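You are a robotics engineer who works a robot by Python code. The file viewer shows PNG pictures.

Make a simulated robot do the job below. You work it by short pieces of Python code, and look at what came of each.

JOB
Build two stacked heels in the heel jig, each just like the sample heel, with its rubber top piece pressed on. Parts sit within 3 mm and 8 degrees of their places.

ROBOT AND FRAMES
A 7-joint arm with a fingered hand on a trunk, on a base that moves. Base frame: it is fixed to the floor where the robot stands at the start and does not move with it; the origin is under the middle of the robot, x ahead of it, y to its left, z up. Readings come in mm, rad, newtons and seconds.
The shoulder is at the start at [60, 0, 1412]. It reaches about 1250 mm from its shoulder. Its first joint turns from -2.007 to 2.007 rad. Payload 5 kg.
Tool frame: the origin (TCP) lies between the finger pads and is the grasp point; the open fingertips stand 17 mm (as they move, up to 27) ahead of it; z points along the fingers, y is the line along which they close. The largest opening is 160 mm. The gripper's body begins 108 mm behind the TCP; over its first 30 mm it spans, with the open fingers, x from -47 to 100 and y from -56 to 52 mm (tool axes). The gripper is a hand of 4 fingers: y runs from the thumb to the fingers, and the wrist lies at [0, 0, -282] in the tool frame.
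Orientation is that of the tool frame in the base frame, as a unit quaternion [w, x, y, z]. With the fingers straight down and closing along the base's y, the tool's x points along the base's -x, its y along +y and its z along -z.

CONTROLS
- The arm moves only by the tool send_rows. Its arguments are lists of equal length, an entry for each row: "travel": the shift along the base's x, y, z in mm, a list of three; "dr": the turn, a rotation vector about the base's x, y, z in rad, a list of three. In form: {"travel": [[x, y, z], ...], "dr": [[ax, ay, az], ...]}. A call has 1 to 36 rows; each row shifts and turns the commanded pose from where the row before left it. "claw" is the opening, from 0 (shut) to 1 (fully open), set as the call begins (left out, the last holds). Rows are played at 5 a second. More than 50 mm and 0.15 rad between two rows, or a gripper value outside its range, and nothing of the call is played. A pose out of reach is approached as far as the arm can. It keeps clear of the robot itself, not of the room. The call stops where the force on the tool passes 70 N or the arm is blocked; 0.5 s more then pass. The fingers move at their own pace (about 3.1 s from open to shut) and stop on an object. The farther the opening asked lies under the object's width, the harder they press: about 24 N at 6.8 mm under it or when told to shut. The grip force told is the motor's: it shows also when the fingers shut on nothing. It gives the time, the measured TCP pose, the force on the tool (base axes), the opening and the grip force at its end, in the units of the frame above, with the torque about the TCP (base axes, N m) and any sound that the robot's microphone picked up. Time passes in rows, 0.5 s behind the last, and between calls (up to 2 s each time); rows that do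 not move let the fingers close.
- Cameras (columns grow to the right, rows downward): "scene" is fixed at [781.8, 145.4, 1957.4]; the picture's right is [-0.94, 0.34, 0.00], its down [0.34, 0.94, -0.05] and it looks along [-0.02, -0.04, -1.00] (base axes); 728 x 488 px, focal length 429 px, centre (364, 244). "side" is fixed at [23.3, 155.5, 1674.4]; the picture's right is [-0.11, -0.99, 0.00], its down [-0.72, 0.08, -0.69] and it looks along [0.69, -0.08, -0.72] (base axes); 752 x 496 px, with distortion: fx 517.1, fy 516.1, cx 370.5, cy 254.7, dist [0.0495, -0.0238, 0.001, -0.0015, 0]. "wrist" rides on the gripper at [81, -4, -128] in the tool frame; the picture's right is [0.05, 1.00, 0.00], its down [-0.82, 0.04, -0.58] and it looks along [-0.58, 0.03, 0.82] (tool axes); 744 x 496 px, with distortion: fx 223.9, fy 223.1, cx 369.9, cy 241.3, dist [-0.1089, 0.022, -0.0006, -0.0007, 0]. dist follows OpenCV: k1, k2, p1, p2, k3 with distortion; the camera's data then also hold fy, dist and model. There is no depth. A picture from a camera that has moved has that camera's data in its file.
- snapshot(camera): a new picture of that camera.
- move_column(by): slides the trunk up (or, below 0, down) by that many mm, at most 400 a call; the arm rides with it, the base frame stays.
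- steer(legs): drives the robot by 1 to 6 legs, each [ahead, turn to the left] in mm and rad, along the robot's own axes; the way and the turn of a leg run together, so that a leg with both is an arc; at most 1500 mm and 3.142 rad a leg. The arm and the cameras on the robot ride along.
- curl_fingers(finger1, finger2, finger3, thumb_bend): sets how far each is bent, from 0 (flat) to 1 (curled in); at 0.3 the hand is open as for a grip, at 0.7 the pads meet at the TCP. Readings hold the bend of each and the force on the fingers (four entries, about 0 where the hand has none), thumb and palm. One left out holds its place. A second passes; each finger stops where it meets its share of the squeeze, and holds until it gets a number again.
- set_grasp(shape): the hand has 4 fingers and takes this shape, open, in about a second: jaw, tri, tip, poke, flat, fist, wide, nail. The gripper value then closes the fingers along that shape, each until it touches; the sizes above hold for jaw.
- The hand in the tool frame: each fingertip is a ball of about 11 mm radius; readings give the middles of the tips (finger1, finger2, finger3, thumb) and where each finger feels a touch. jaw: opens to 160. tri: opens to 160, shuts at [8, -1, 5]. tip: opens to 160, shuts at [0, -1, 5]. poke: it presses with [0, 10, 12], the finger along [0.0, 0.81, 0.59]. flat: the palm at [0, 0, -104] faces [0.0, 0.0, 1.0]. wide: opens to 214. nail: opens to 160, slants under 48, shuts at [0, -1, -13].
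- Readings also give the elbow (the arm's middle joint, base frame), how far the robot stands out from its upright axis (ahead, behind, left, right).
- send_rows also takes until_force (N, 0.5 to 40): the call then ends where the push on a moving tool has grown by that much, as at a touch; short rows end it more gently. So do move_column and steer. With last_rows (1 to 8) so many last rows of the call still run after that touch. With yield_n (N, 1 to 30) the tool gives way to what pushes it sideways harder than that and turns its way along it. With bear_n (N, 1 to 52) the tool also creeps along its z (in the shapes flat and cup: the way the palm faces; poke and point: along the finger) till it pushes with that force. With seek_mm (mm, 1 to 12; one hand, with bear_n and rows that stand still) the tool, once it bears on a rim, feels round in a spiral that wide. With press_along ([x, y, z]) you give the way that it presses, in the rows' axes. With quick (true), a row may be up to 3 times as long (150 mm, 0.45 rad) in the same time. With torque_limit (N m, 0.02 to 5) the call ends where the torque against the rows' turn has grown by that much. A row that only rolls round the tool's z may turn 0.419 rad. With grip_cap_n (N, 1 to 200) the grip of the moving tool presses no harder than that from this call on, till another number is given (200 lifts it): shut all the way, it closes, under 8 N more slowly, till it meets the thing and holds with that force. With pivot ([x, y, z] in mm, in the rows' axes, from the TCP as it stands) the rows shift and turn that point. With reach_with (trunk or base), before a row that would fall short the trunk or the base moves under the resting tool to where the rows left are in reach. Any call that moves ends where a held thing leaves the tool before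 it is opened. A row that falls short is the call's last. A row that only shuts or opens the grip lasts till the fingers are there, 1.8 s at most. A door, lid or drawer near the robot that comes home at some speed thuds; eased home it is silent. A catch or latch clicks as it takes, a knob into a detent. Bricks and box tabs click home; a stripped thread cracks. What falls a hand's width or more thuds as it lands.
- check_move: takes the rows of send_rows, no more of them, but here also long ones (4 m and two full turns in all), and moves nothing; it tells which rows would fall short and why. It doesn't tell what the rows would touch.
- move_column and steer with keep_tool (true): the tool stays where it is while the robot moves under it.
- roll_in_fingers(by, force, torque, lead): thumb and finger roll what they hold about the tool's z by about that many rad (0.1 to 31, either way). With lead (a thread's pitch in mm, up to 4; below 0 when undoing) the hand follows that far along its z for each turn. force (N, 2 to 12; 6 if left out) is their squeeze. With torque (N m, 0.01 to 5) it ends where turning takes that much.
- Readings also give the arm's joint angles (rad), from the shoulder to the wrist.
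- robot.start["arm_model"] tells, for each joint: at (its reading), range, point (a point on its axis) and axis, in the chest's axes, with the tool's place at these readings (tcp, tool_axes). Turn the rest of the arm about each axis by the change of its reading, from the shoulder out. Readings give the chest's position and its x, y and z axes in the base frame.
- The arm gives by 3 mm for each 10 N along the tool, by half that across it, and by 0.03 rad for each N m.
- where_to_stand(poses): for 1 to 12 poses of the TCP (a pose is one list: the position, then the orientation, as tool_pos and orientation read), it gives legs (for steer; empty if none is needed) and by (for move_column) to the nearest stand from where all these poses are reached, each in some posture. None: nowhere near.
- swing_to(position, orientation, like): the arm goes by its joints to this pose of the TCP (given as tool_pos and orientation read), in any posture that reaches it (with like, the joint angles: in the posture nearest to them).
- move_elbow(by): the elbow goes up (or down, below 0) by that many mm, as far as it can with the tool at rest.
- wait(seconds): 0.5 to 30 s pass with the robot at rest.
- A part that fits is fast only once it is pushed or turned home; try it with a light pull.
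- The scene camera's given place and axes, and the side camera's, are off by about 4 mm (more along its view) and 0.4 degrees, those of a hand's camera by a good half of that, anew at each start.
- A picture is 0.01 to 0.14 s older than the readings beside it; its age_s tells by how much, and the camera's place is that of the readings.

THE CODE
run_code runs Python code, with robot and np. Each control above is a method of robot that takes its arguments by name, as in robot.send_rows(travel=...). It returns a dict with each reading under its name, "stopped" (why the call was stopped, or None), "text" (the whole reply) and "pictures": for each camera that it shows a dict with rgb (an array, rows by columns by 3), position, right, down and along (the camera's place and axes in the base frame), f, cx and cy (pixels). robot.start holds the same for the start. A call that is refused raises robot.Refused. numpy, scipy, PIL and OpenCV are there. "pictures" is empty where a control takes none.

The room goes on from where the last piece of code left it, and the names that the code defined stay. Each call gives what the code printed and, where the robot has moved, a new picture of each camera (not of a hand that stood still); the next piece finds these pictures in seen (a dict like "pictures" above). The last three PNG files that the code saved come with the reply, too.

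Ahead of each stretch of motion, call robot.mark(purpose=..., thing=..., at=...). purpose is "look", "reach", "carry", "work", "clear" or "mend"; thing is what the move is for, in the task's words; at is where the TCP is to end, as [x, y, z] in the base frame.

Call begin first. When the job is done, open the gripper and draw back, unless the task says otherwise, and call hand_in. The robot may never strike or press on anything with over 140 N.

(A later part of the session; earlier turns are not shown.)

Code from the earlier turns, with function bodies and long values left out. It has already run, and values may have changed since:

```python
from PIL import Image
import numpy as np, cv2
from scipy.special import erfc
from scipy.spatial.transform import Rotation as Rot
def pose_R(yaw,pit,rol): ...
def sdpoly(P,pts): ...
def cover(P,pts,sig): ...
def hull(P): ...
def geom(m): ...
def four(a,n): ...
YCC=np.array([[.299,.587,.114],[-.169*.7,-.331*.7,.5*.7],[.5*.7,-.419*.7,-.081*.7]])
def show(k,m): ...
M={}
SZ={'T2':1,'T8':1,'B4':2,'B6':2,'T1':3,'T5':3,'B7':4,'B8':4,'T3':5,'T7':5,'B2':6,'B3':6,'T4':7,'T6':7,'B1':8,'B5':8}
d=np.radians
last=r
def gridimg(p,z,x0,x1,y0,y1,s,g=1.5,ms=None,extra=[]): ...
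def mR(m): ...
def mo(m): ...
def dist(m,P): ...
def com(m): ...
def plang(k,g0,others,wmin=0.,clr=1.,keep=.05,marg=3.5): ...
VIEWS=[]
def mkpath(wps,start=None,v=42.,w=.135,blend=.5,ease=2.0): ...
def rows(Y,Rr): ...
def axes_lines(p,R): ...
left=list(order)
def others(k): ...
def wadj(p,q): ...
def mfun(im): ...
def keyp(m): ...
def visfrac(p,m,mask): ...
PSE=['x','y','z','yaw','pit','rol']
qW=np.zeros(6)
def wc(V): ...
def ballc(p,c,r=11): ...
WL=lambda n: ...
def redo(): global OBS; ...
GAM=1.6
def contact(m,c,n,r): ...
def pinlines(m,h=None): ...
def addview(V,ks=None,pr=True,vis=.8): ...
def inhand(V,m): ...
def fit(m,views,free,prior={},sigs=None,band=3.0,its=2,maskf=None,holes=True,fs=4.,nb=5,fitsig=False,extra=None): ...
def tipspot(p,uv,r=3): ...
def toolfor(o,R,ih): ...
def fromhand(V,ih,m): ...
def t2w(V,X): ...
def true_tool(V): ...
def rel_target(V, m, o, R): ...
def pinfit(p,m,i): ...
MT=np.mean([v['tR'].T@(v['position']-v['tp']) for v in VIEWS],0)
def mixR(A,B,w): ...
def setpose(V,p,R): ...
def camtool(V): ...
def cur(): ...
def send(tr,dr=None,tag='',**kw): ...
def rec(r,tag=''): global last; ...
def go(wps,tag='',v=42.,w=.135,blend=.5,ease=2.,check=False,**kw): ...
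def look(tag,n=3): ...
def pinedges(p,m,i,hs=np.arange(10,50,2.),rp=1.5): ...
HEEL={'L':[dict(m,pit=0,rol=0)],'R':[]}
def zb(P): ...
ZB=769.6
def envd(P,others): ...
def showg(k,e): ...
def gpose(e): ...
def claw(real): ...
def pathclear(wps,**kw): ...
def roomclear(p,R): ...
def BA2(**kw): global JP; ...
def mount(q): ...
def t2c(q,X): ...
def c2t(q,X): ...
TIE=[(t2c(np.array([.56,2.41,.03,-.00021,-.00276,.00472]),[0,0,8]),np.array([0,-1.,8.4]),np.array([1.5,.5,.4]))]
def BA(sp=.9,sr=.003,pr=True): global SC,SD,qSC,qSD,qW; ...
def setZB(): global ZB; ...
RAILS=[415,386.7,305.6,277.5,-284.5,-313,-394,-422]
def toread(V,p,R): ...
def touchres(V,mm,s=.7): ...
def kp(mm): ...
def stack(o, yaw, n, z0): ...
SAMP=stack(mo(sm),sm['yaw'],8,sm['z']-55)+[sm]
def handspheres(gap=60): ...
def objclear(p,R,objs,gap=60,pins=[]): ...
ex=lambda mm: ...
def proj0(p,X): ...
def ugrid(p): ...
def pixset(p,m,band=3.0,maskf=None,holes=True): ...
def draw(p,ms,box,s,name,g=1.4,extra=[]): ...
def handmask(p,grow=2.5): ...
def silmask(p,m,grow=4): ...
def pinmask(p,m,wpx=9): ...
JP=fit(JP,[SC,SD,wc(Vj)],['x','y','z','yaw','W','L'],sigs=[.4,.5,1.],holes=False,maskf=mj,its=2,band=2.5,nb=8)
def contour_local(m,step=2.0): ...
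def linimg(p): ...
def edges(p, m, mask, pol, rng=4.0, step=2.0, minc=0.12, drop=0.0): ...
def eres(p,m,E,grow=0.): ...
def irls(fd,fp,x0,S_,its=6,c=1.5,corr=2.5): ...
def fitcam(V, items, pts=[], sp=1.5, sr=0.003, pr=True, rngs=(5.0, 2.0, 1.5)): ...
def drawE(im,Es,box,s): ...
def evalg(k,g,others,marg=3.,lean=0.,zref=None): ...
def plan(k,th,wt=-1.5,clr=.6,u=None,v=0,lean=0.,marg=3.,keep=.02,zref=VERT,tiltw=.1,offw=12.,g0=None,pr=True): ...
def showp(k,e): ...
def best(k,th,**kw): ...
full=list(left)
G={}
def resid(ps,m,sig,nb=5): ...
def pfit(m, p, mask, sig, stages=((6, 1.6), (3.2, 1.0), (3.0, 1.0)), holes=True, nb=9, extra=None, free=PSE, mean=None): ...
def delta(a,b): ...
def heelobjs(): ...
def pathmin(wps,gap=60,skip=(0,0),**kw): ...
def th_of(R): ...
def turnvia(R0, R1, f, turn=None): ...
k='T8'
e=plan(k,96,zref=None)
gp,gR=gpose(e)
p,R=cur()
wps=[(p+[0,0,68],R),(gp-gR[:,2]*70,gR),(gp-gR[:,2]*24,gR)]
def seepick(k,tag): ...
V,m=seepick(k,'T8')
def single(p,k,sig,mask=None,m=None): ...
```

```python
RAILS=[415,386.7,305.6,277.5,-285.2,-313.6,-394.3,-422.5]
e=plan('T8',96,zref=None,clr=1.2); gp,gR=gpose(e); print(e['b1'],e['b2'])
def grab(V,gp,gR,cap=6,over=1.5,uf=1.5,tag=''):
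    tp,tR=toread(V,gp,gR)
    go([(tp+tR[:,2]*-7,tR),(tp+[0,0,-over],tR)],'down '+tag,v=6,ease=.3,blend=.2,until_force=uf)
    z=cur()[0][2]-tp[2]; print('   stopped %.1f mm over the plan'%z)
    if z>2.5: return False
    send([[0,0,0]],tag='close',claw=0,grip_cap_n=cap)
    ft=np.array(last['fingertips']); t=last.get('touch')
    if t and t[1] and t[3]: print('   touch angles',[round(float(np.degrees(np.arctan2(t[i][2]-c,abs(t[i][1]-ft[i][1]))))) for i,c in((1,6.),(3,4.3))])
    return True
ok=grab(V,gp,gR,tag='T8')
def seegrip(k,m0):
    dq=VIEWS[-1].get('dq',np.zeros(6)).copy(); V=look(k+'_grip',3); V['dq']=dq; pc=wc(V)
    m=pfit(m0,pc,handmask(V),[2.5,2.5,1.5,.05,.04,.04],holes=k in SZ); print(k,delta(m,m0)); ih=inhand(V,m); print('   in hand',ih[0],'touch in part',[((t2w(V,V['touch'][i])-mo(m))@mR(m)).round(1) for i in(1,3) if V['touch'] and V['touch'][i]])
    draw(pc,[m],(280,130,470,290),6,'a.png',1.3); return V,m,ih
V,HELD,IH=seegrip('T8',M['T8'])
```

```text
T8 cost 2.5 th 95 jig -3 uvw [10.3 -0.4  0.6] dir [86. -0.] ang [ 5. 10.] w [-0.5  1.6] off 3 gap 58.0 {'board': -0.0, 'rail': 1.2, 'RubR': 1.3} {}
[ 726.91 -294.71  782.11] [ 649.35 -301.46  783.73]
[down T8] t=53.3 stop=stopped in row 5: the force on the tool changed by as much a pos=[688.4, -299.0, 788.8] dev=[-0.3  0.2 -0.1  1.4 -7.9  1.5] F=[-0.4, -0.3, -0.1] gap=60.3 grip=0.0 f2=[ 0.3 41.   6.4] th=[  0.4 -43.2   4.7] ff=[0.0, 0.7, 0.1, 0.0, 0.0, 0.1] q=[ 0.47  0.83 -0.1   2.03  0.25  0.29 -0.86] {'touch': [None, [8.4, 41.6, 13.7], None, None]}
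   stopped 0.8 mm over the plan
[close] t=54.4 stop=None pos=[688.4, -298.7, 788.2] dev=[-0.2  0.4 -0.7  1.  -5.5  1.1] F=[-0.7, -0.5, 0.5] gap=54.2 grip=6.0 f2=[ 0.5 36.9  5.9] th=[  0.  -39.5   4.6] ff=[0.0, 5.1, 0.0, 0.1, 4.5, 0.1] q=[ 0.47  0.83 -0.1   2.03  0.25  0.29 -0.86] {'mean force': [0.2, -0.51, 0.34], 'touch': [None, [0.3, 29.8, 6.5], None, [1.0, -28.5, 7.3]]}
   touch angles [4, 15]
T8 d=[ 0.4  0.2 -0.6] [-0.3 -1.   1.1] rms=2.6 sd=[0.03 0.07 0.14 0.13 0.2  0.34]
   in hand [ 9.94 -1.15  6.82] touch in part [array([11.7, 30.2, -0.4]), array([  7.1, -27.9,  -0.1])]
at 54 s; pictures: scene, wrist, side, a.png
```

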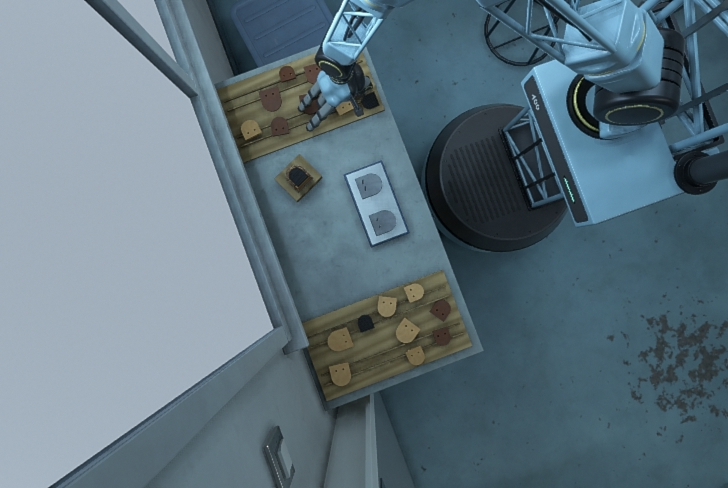

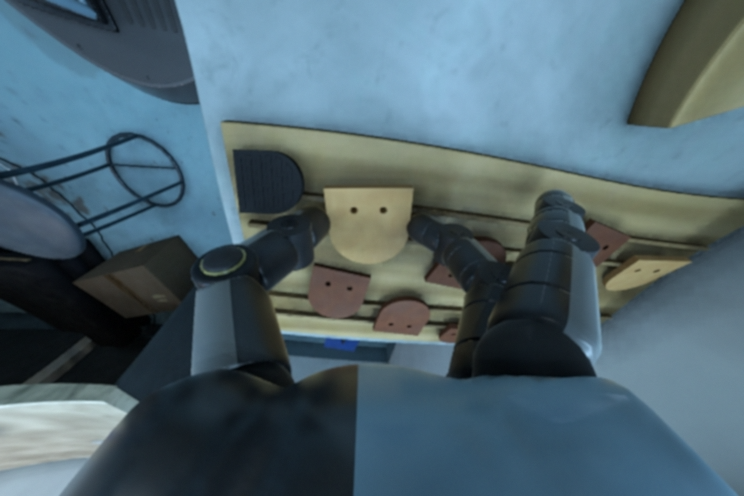

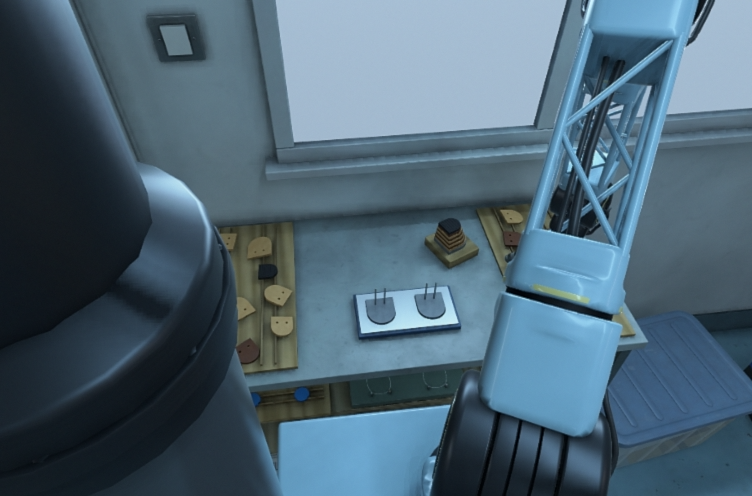

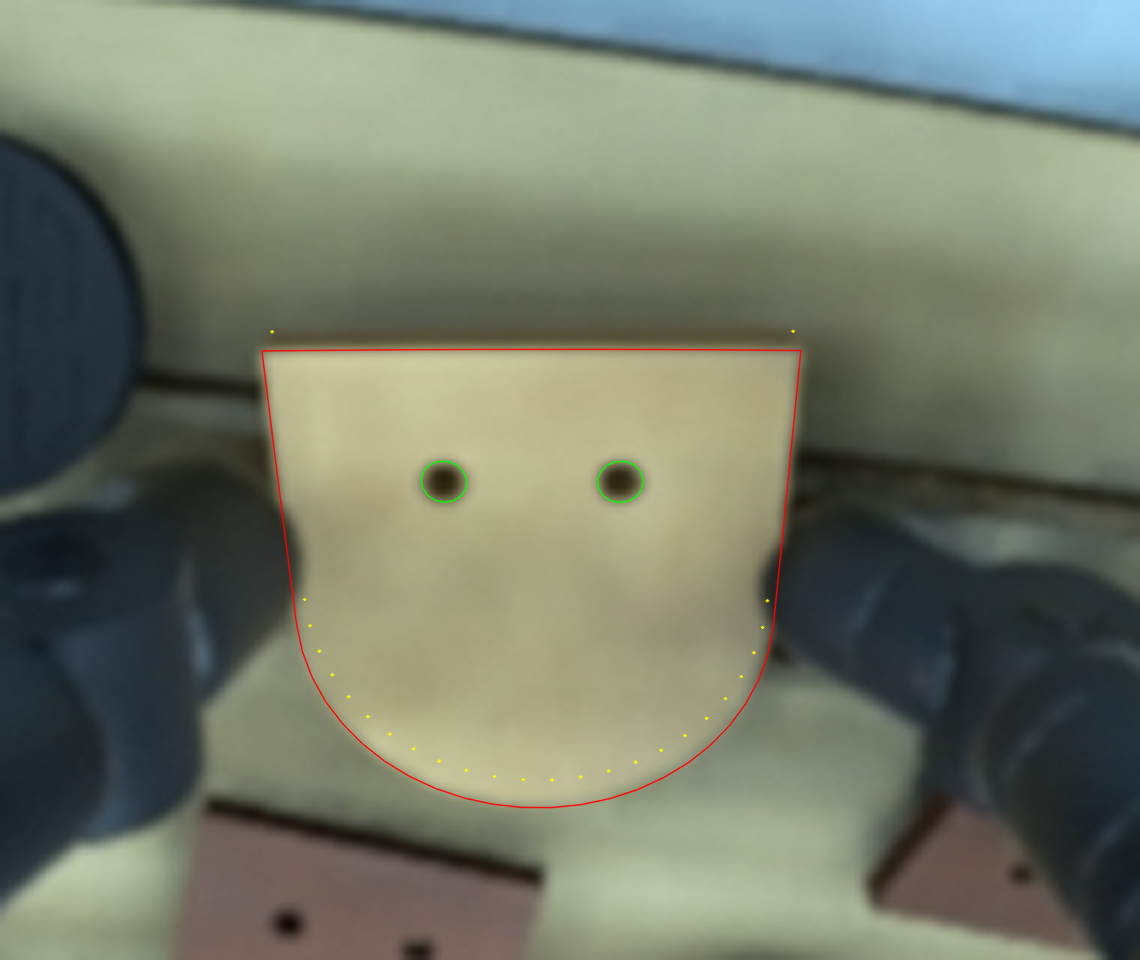

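```python
hb=HEEL['R'][0]; Rj=pose_R(hb['yaw'],0,0); ZT=hb['z']+53.5
hp,hR=toolfor([hb['x'],hb['y'],ZT+6+5],Rj,IH); print(hp,th_of(hR))
robot.mark(purpose='carry',thing='largest tan lift',at=(hp-[0,0,56]).round().tolist())
left.remove('T8'); p,R=cur()
go([(p+[0,0,22],R)],'lift',v=14,ease=1.5)
V,H2,IH2=seegrip('T8',fromhand(dict(VIEWS[-1],tp=cur()[0],tR=cur()[1],position=VIEWS[-1]['position']+cur()[0]-VIEWS[-1]['tp']),IH,HELD))
print(IH2[0]-IH[0],np.degrees(Rot.from_matrix(IH2[1]@IH[1].T).as_rotvec()))
```

```text
[708.02 -57.   854.81] -2.918869000402432
[lift] t=55.6 stop=None pos=[688.8, -299.8, 811.9] dev=[ 0.4 -1.1  1.3  0.9 -3.2  0.8] F=[0.3, 0.3, -0.5] gap=54.2 grip=6.2 f2=[ 0.5 36.9  5.9] th=[  0.  -39.5   4.6] ff=[0.0, 4.6, 0.0, 0.0, 4.6, 0.0] q=[ 0.46  0.78 -0.11  2.04  0.24  0.32 -0.85] {'touch': [None, [-0.2, 29.6, 7.2], None, [0.8, -29.2, 6.5]]}
T8 d=[ 0.3 -0.   0.2] [ 0.1  0.7 -0.1] rms=3.1 sd=[0.03 0.08 0.15 0.12 0.15 0.27]
   in hand [ 9.94 -1.13  6.91] touch in part [array([12.2, 30. , -0.8]), array([  7.3, -28.6,   0.9])]
[0.01 0.02 0.09] [ 0.14  0.73 -0.04]
at 56 s; pictures: scene, wrist, side, a.png
```

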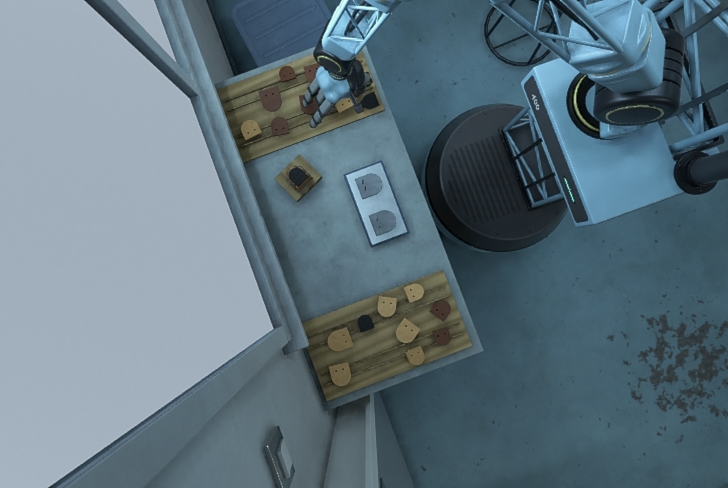

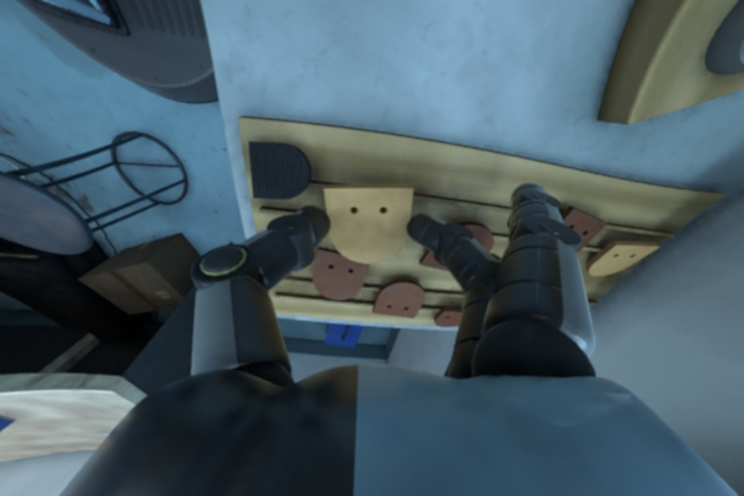

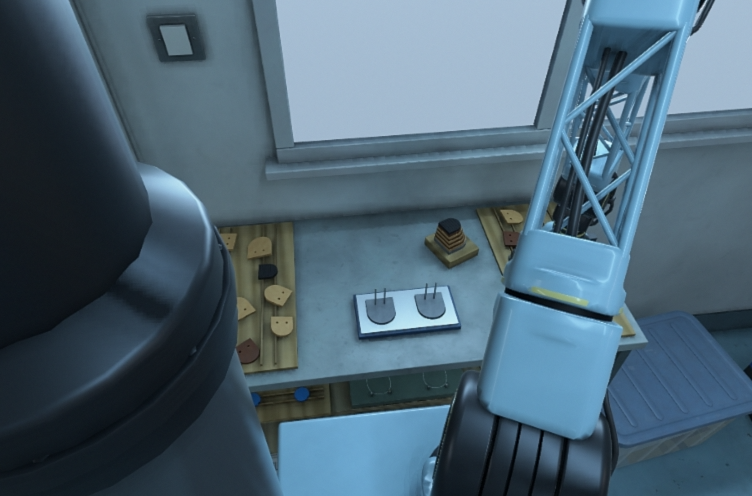

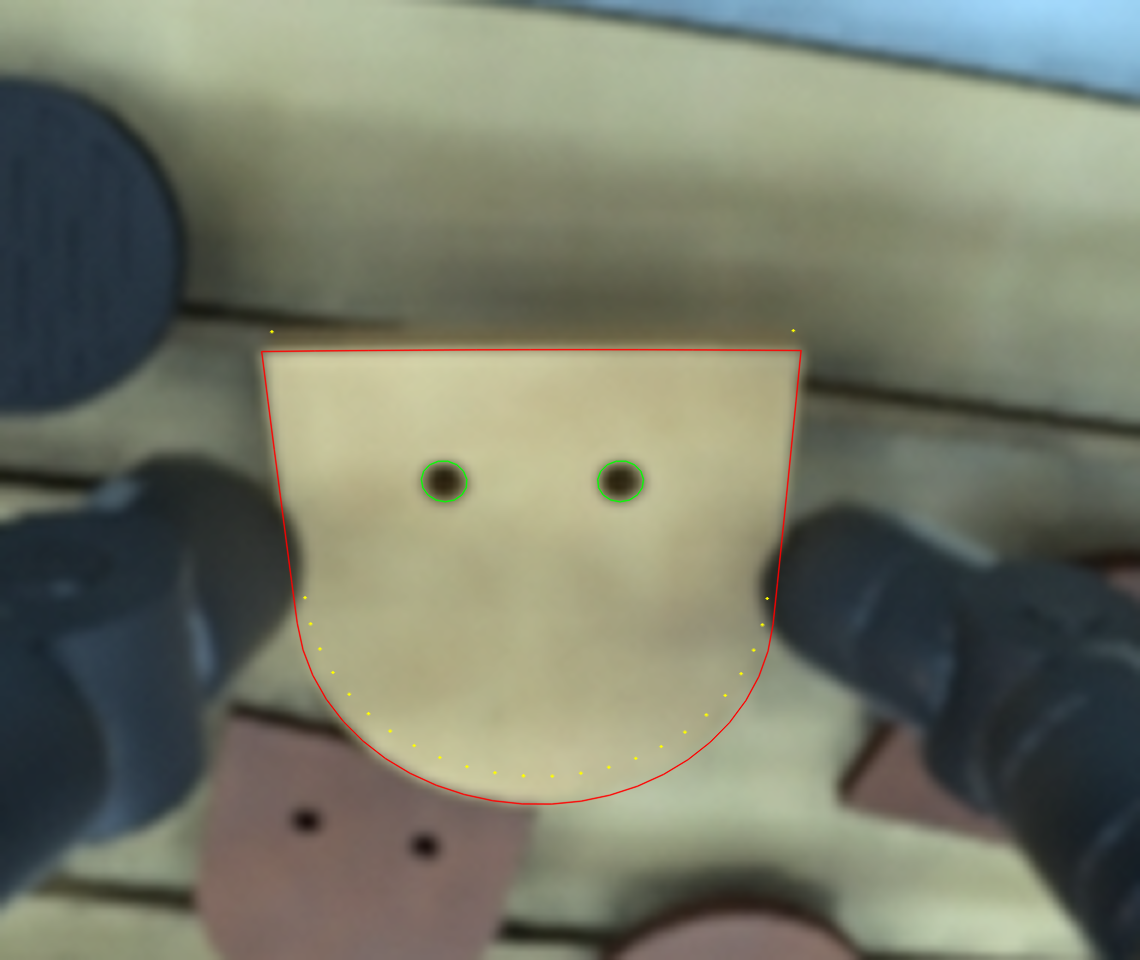

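```python
HELD,IH=H2,IH2
hp,hR=toolfor([hb['x'],hb['y'],ZT+6+5],Rj,IH); p,R=cur()
wps=[(p+[0,25,50],turnvia(R,hR,.15)),(hp+[-4,-12,20],turnvia(R,hR,.95)),(hp,hR)]
pathmin(wps,gap=58,blend=.7)
go(wps,'carry T8',blend=.7,check=True)
def stackmask(pc,side):
    mk=np.zeros((496,744),np.uint8)
    for m_ in HEEL[side]: mk|=silmask(pc,m_,2)
    return mk|pinmask(pc,HEEL[side][0],11)
def seehover(k,side,n=4,box=(230,40,510,320),dq0=None):
    V=look(k+'_hover',n); V['dq']=np.zeros(6) if dq0 is None else dq0.copy(); pc=wc(V); mh=fromhand(V,IH,HELD)
    mk=handmask(V,3)|silmask(pc,mh,3)|stackmask(pc,'L')|stackmask(pc,'R')
    Es=fitcam(V,[(JP,mk,1)]); pc=wc(V); m0=fromhand(V,IH,HELD)
    mh=pfit(m0,pc,handmask(V),[1,1,.5,.02,.03,.015],stages=((4,1.2),(3.,1.)),holes=k in SZ); print('held',delta(mh,m0)); show('held',mh)
    Image.fromarray(drawE(draw(pc,[mh,JP,HEEL[side][-1]],box,5,None,1.15,extra=pinlines(HEEL['L'][0],53.5)+pinlines(HEEL['R'][0],53.5)),Es,box,5)).save('a.png')
    return V,mh
V,mh=seehover('T8','R'); show('pins',hb)
```

```text
rows 15 sample 95.0 heels [181. 184. 193. 187.  29.  26.  22.  22.] 29.0 room 150.0
[carry T8] t=59.0 stop=None pos=[709.6, -57.6, 855.2] dev=[ 1.5 -0.6  0.2  1.2  3.3 -0.6] F=[0.0, -0.3, -0.1] gap=54.2 grip=6.2 f2=[ 0.5 36.9  5.9] th=[  0.  -39.5   4.6] ff=[0.0, 4.6, 0.1, 0.1, 4.3, 0.1] q=[-0.3   0.72 -0.49  2.2   0.88  0.44  0.7 ] {'touch': [None, [0.1, 29.1, 7.4], None, [1.1, -29.4, 7.3]]}
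dq [ 1.94 -0.94  0.38 -0.36 -1.73  1.51 -0.1 ] +- [0.58 0.67 0.6  2.58 2.47 0.89] rms 0.48 [154]
held d=[-0.4 -0.1 -0.9] [-0.2 -0.2 -1. ] rms=4.7 sd=[0.09 0.03 0.18 0.13 0.21 0.31]
held x=720.7 y=-58.1 z=847.2 W=57.9 L=64.1 a=15.8 t=5.9 yaw=-179.2 pit=-0.2 rol=-1.0 e=1.00 rms=4.7 [0.4 0.5]
pins x=718.1 y=-56.2 z=783.7 W=60.1 L=66.7 a=15.8 t=9.0 yaw=-179.1 pit=0.0 rol=0.0 e=1.00 rms=1.8 [1.]
at 59 s; pictures: scene, wrist, side, a.png
```

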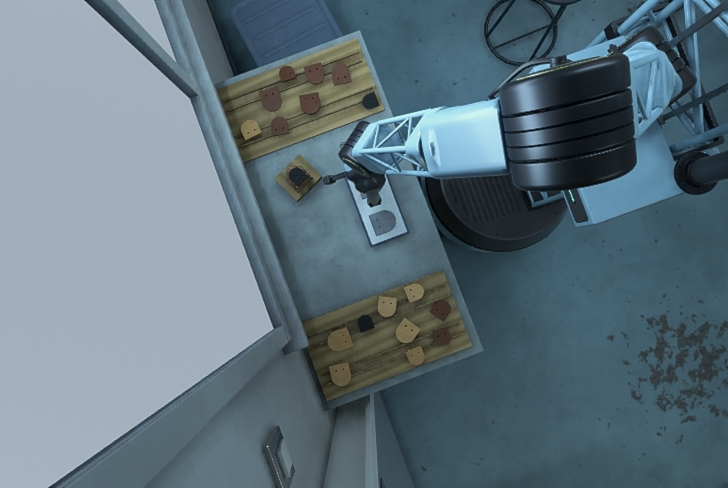

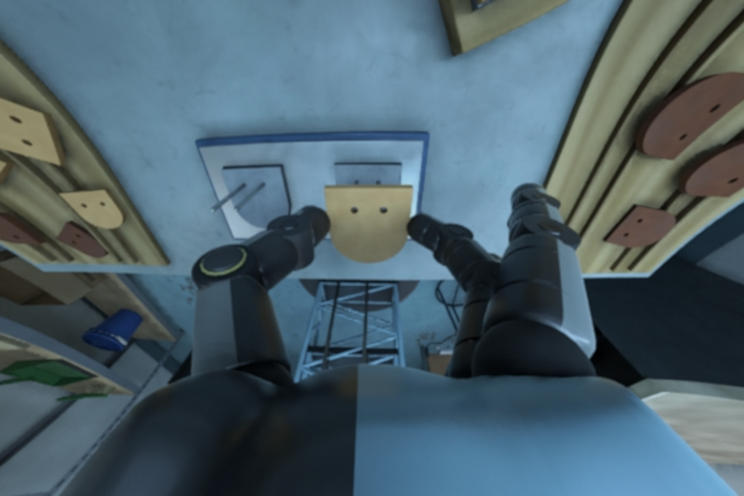

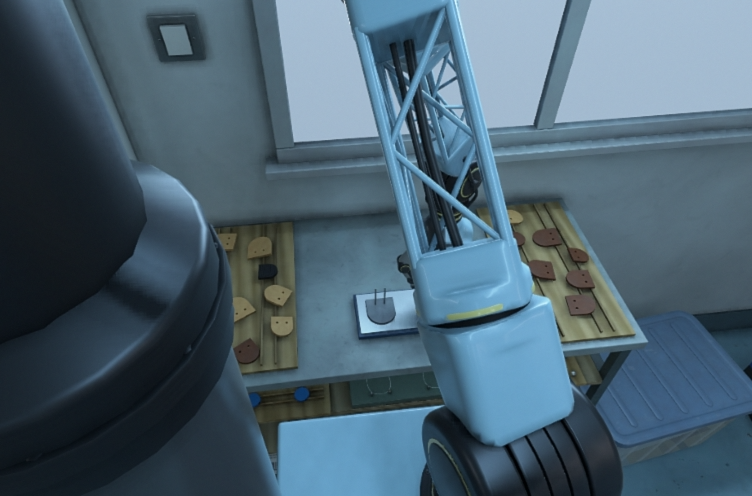

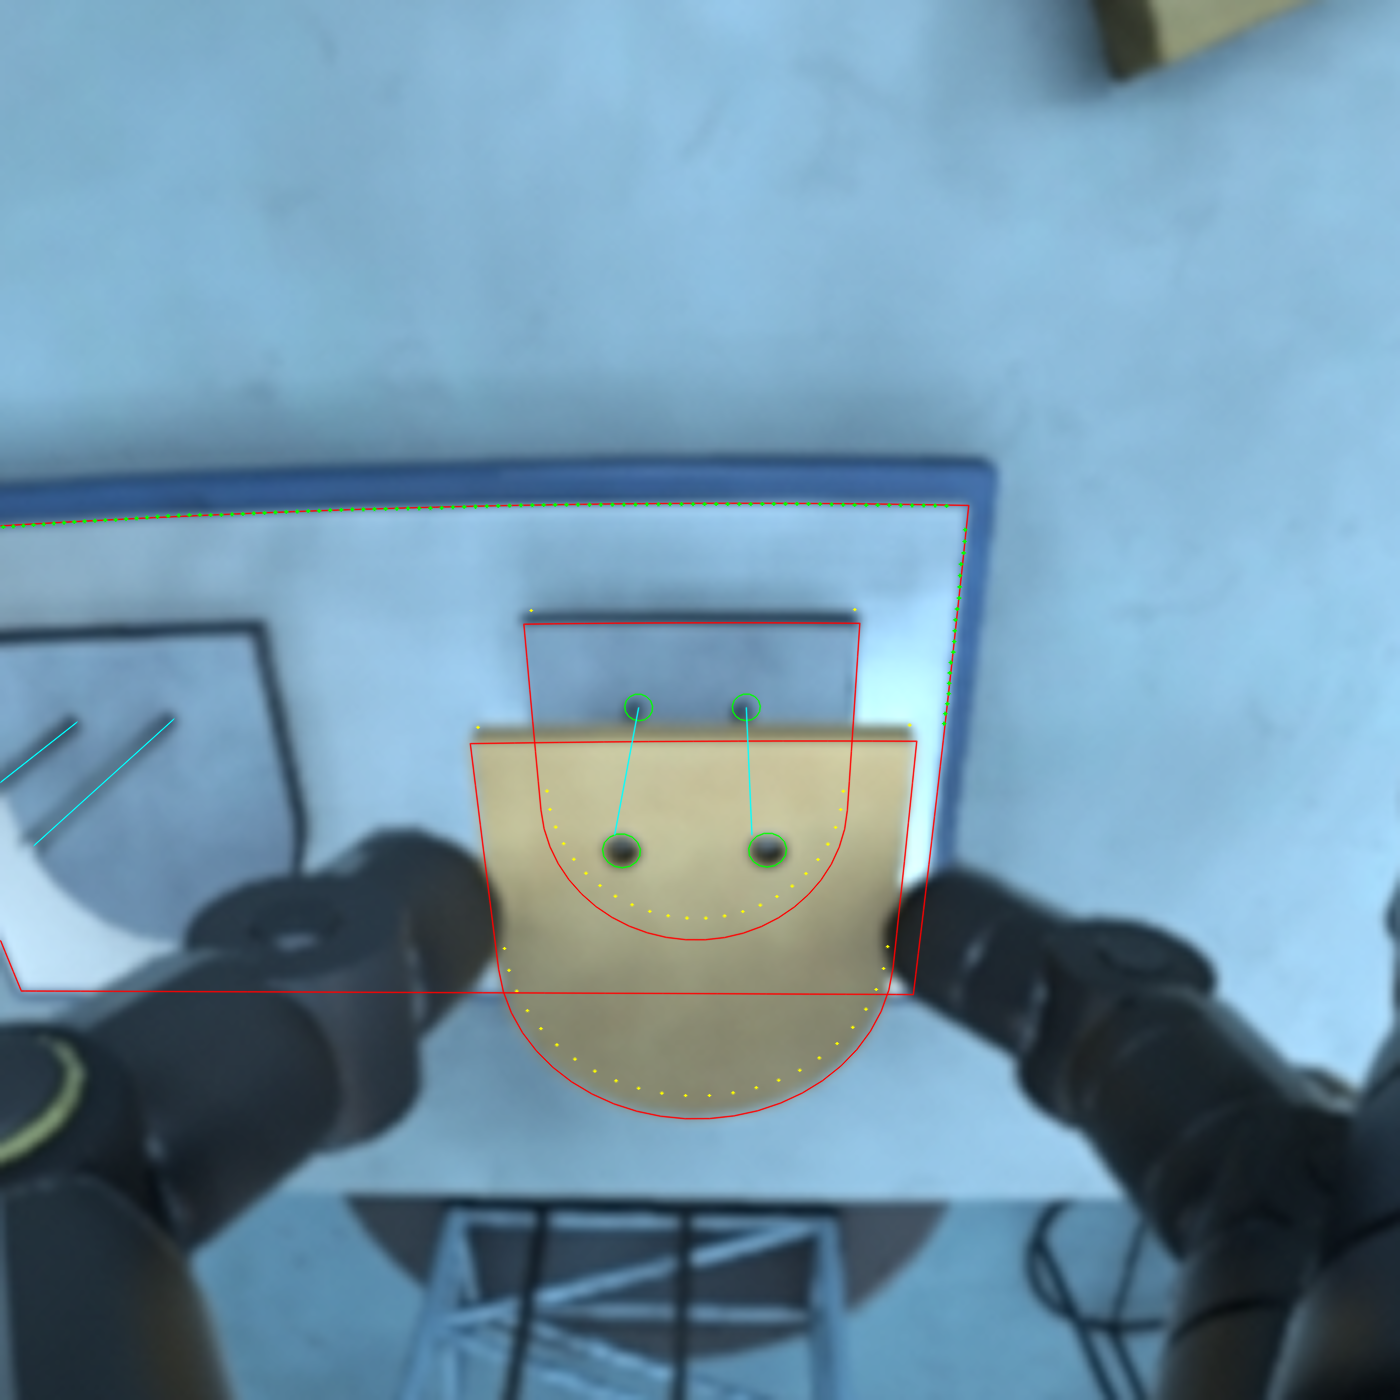

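```python
hb['y']+=.4; HEEL['L'][0]['y']+=.2
def blendm(a,b,w): return dict(a,**{k:a[k]+w*(((b[k]-a[k]+np.pi)%(2*np.pi)-np.pi) if k=='yaw' else b[k]-a[k]) for k in PSE})
mh=blendm(fromhand(V,IH,HELD),mh,.4); IH=inhand(V,mh)
def thread(V,mh,side,depth=9,uf=1.5,off=(0,0)):
    hb=HEEL[side][0]; ZT=hb['z']+53.5; Rj=pose_R(hb['yaw'],0,0)
    a,Ra=rel_target(V,mh,np.array([hb['x']+off[0],hb['y']+off[1],ZT+mh['t']+2.5]),Rj); print('   corr',(a-cur()[0]).round(1),np.degrees(Rot.from_matrix(Ra@cur()[1].T).as_rotvec()).round(1))
    p,R=cur(); rv=Rot.from_matrix(Ra@R.T).as_rotvec(); n=max(2,int(np.ceil(max(np.linalg.norm(a-p)/3.5,np.linalg.norm(rv)/.04))))
    tr=[(a-p)/n]*n+[[0,0,-1.],[0,0,-1.5],[0,0,-2],[0,0,-2]]; rest=depth+2.5-6.5; nr=int(np.ceil(rest/4.9)); tr+=[[0,0,-rest/nr]]*nr
    r=send(tr,[rv/n]*n+[[0,0,0]]*(len(tr)-n),tag='thread',until_force=uf); print('   bottom is %.1f below the pin tips'%(a[2]-2.5-cur()[0][2])); return r
thread(V,mh,'R',depth=10)
dq=V['dq']; V,mh=seehover('T8','R',dq0=dq)
```

```text
corr [-2.8  2.3 -2.2] [-0.4 -0.1 -0. ]
[thread] t=61.1 stop=None pos=[705.2, -54.4, 840.9] dev=[-0.9  1.   0.8  3.8  1.2 -4.4] F=[0.7, -0.8, -0.7] gap=54.2 grip=5.6 f2=[ 0.5 36.9  5.9] th=[  0.  -39.5   4.6] ff=[0.1, 4.6, 0.1, 0.0, 4.4, 0.0] q=[-0.28  0.73 -0.46  2.21  0.92  0.4   0.68] {'touch': [None, [-0.3, 28.8, 6.9], None, [0.9, -28.7, 6.5]]}
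   bottom is 9.7 below the pin tips
dq [ 2.2  -0.98  1.14 -0.96 -2.25 -0.8  -0.17] +- [0.55 0.62 0.53 2.55 2.44 0.85] rms 0.71 [165]
held d=[-0.2 -0.  -0.5] [ 0.  -0.7 -0.6] rms=5.0 sd=[0.09 0.04 0.2  0.13 0.25 0.34]
held x=718.0 y=-55.4 z=833.4 W=57.9 L=64.1 a=15.8 t=5.9 yaw=-179.3 pit=-0.7 rol=-0.7 e=1.00 rms=5.0 [0.4 0.5]
at 61 s; pictures: scene, wrist, side, a.png
```

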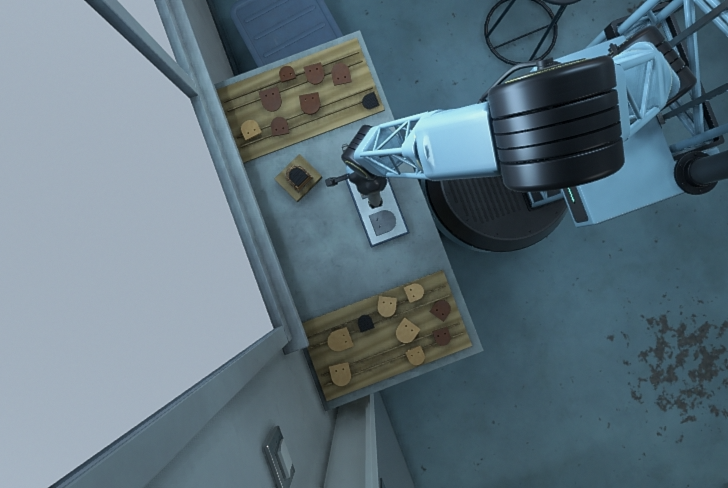

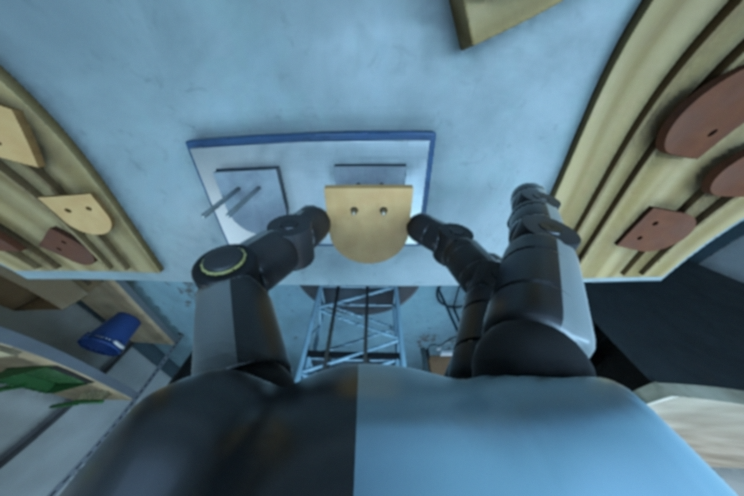

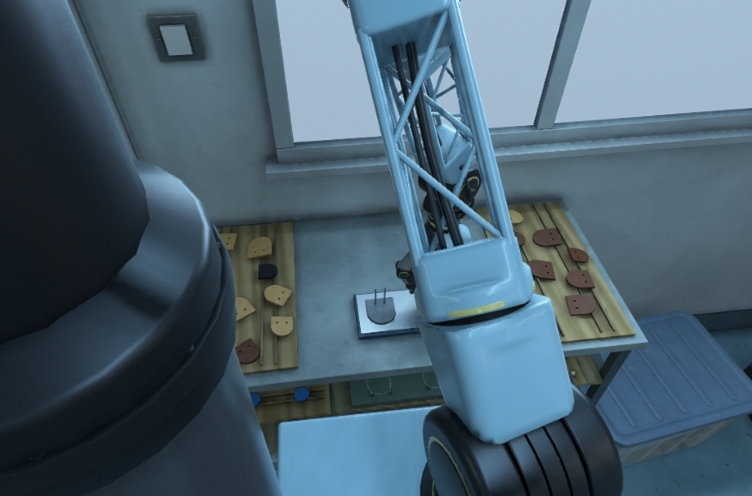

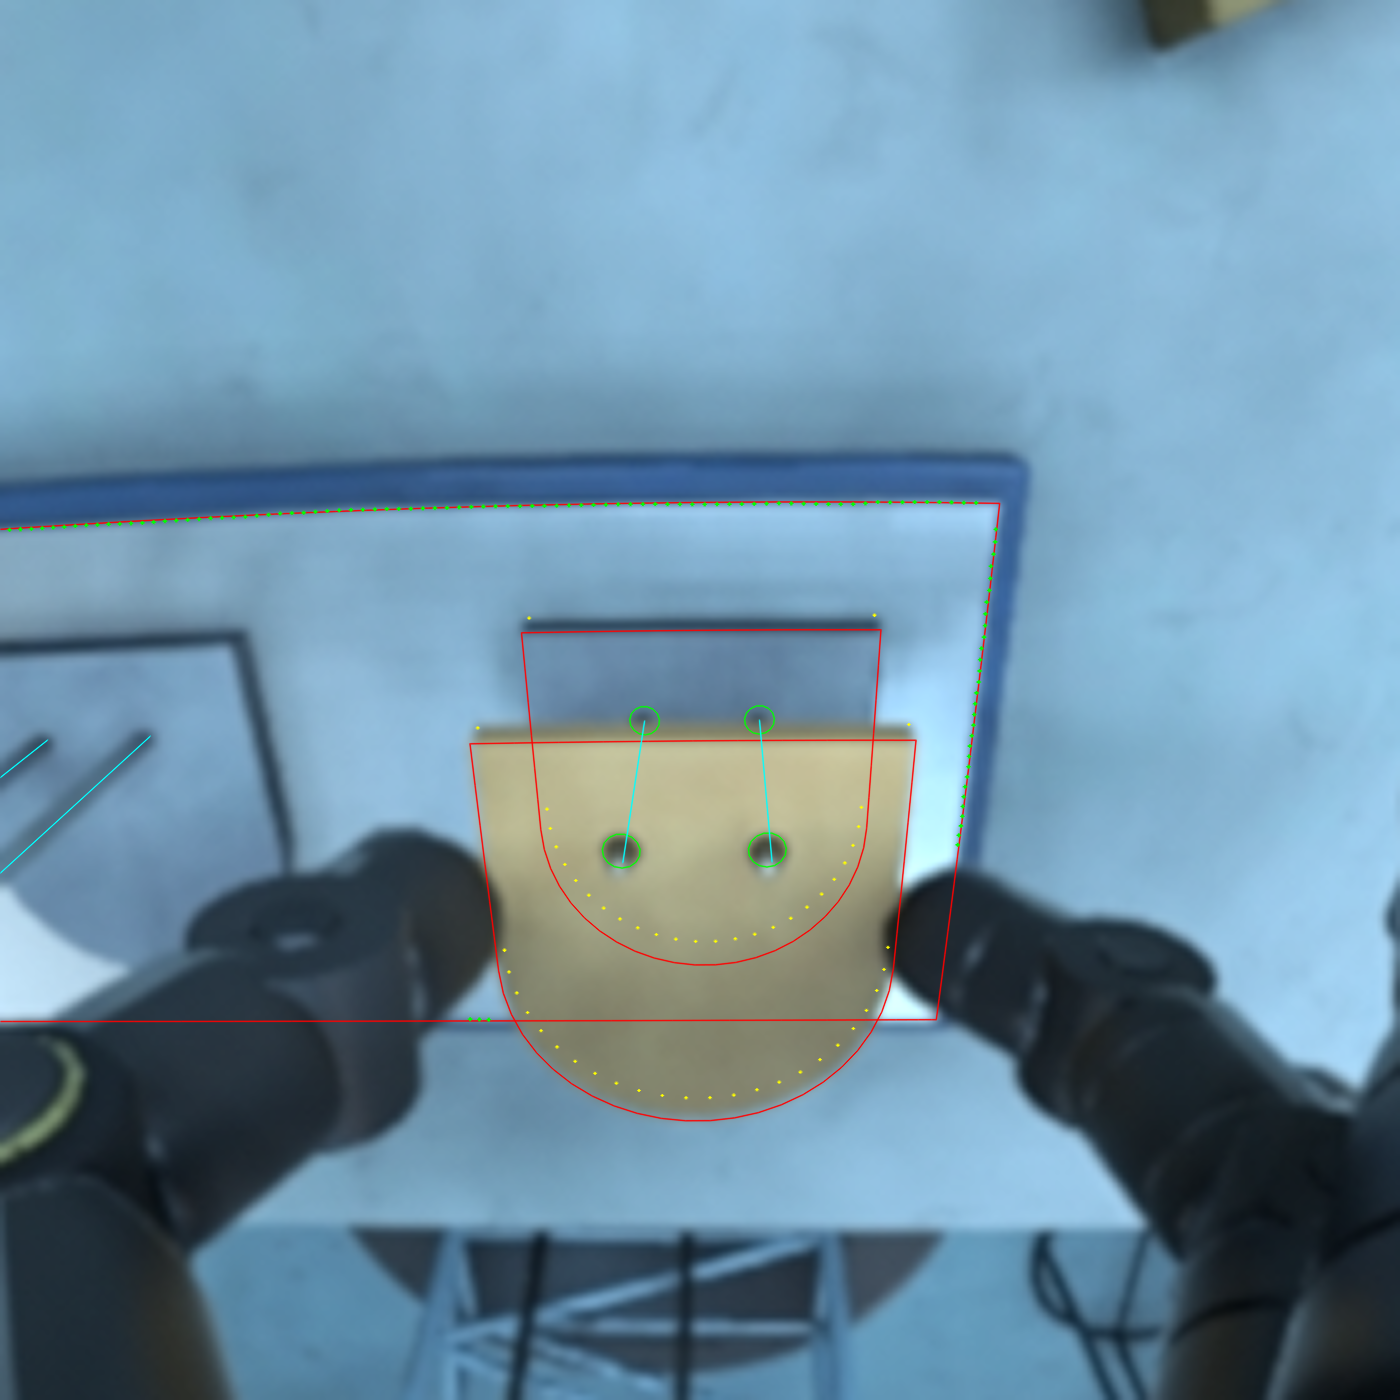

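```python
TH=5.85
def seat(mh,side,uf=2.):
    zs=HEEL[side][-1]['z']+mh['t']; dz=mh['z']-zs; z0=cur()[0][2]; n=max(1,int(np.ceil((dz-3)/5)))
    r=send([[0,0,-(dz-3)/n]]*n+[[0,0,-2],[0,0,-1.5],[0,0,-1]],tag='seat',until_force=uf); rest=dz-(z0-cur()[0][2]); print('   %.1f over the seat'%rest); return rest
def release(k,side,gap,box=(270,120,480,300)):
    robot.mark(purpose='clear',thing='the placed lift' if k in SZ else 'rubber top piece',at=(cur()[0]+[0,0,60]).round().tolist())
    send([[0,0,0]],tag='open',claw=claw(gap))
    dq=VIEWS[-1]['dq'].copy(); V=look(k+'_rel',3); V['dq']=dq; pc=wc(V); hb=HEEL[side][0]
    m0=dict(M[k],x=hb['x'],y=hb['y'],z=HEEL[side][-1]['z']+(TH if k in SZ else M[k]['t']),yaw=hb['yaw'],pit=0,rol=0)
    mk=handmask(V,3)|silmask(pc,m0,3)|stackmask(pc,'L')|stackmask(pc,'R'); Es=fitcam(V,[(JP,mk,1)]); pc=wc(V)
    m=pfit(m0,pc,handmask(V)|(pinmask(pc,hb,8) if k in SZ else 0),[1.5,1.5,1.,.06,.03,.03],stages=((4,1.2),(3.,1.)),holes=False); print('placed',delta(m,m0))
    draw(pc,[m],box,6,'a.png',1.25,extra=pinlines(hb,53.5)); HEEL[side].append(dict(m,z=m0['z'],pit=0,rol=0,name=k)); return V,m
rest=seat(mh,'R')
if rest<5: V,m=release('T8','R',72)
```

```text
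[seat] t=64.1 stop=stopped in row 12: the force on the tool changed by as much  pos=[705.8, -55.3, 796.5] dev=[-0.  -0.4  0.   0.1  0.5 -2.1] F=[-0.2, 0.7, 0.9] gap=54.2 grip=5.8 f2=[ 0.5 36.9  5.9] th=[  0.  -39.5   4.6] ff=[0.1, 5.6, 0.0, 0.0, 5.1, 0.0] q=[-0.2   0.8  -0.35  2.19  0.99  0.32  0.6 ] {'touch': [None, [-0.8, 28.4, 6.6], None, [1.1, -29.7, 7.0]]}
   0.1 over the seat
[open] t=65.6 stop=None pos=[705.9, -55.6, 798.3] dev=[ 0.1 -0.6  1.8  0.   0.4 -1.5] F=[0.0, 0.3, 2.1] gap=70.1 grip=0.0 f2=[-0.3 46.7  6.1] th=[  0.  -45.2   3.9] ff=[0.0, 2.1, 0.0, 0.0, 0.0, 0.0] q=[-0.2   0.8  -0.36  2.19  0.99  0.32  0.61] {'mean force': [0.04, 0.19, 1.15], 'touch': [None, [-1.4, 48.6, 19.2], None, None]}
dq [ 1.73 -1.32  1.09  0.66 -1.58 -0.54 -0.12] +- [0.44 0.41 0.41 1.95 2.29 0.76] rms 0.59 [218]
placed d=[0.4 0.4 1.9] [-0.5  0.5 -0.4] rms=5.2 sd=[0.12 0.07 0.25 0.1  0.18 0.26]
at 66 s; pictures: scene, wrist, side, a.png
```

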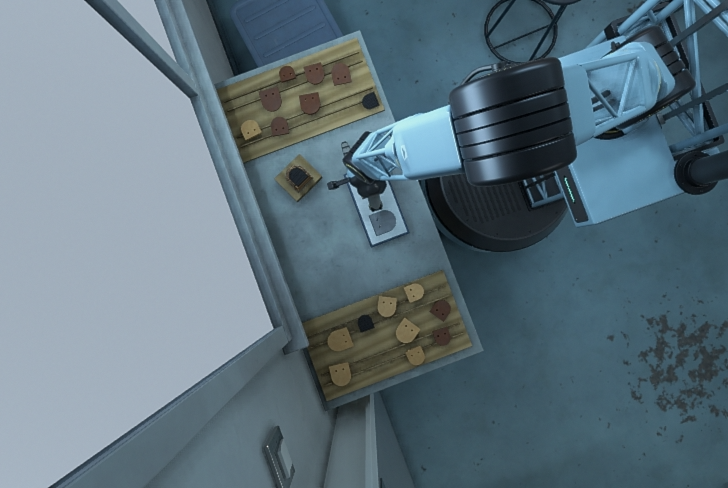

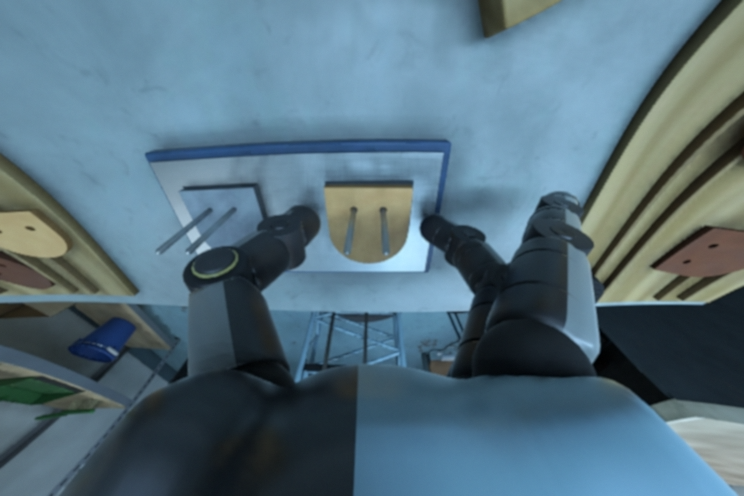

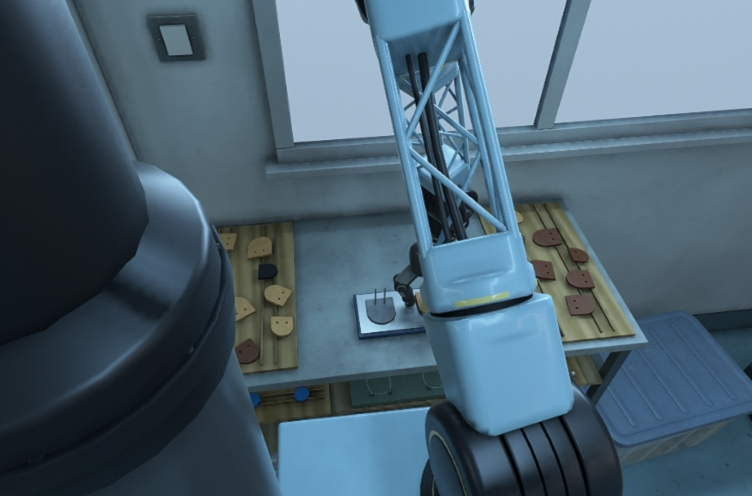

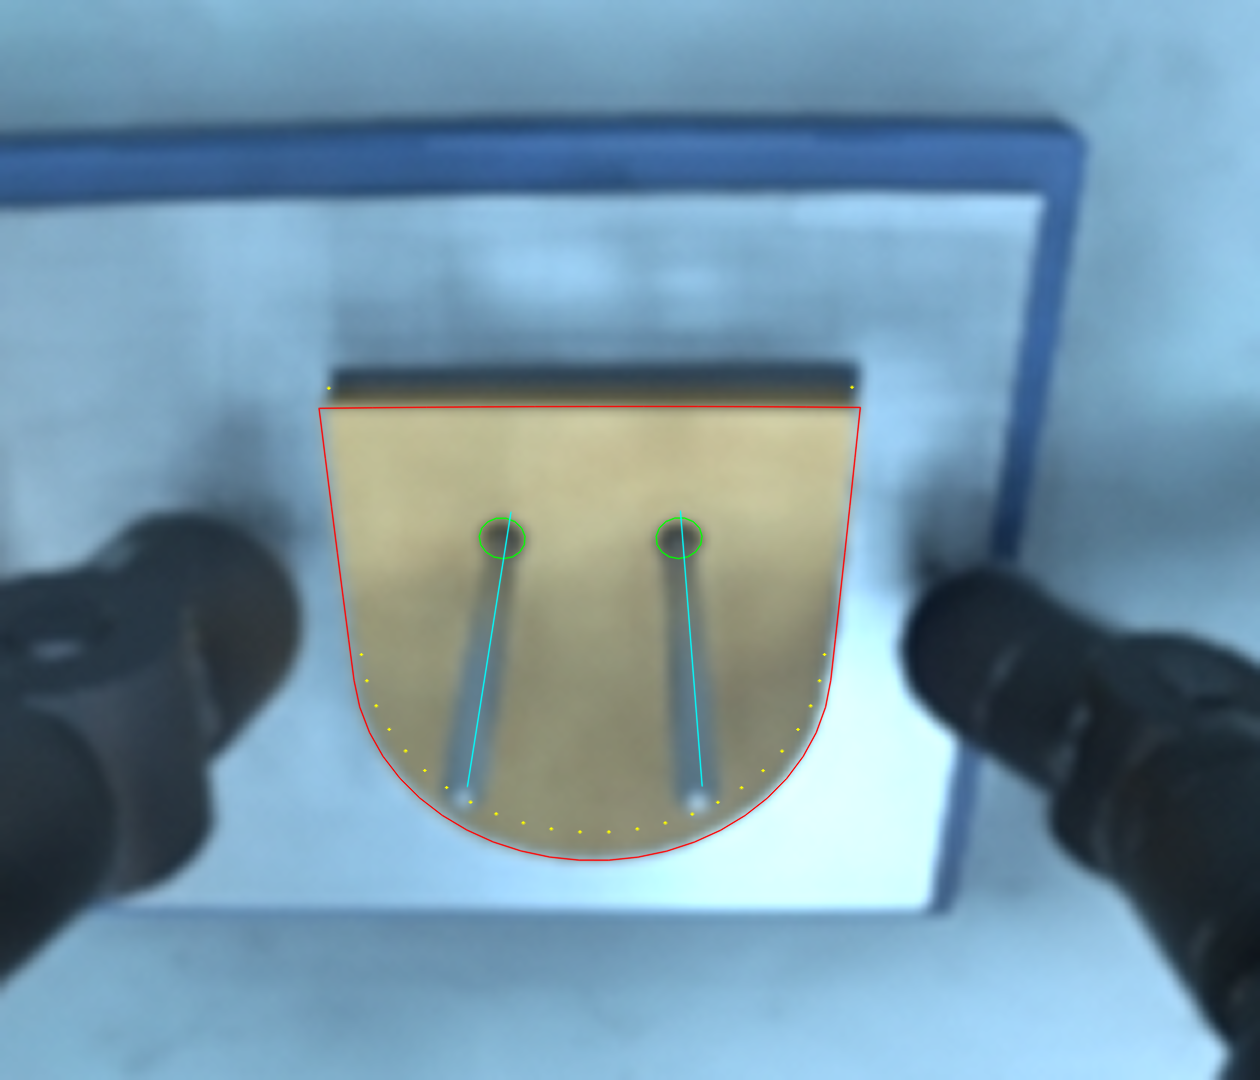

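```python
HEEL['R'][-1].update(x=hb['x'],y=hb['y']+.3); hb['y']+=.2
Vg=[v for v in VIEWS if v['tag']=='T8_grip'][0]; print('rail touch',t2w(Vg,[8.4,41.6,13.7]),RAILS[4]+.0113*130,ZB)
Vb=[v for v in VIEWS if v['tag']=='BaseR2'][0]; pb=wc(Vb)
im=gridimg(pb,ZB+7,700,930,-440,-260,5,1.3,extra=[[[700,y+.0113*100],[930,y+.0113*330]] for y in RAILS[4:]]); Image.fromarray(im).save('a.png')
Vb=[v for v in VIEWS if v['tag']=='BaseL'][0]; pb=wc(Vb)
im=gridimg(pb,ZB+7,620,980,260,440,4,1.5,extra=[[[620,y+.0113*20],[980,y+.0113*380]] for y in RAILS[:4]]); Image.fromarray(im).save('b.png')
```

```text
rail touch [ 730.17 -285.45  775.15] -283.731 769.3976435240994
at 66 s; pictures: a.png, b.png
```

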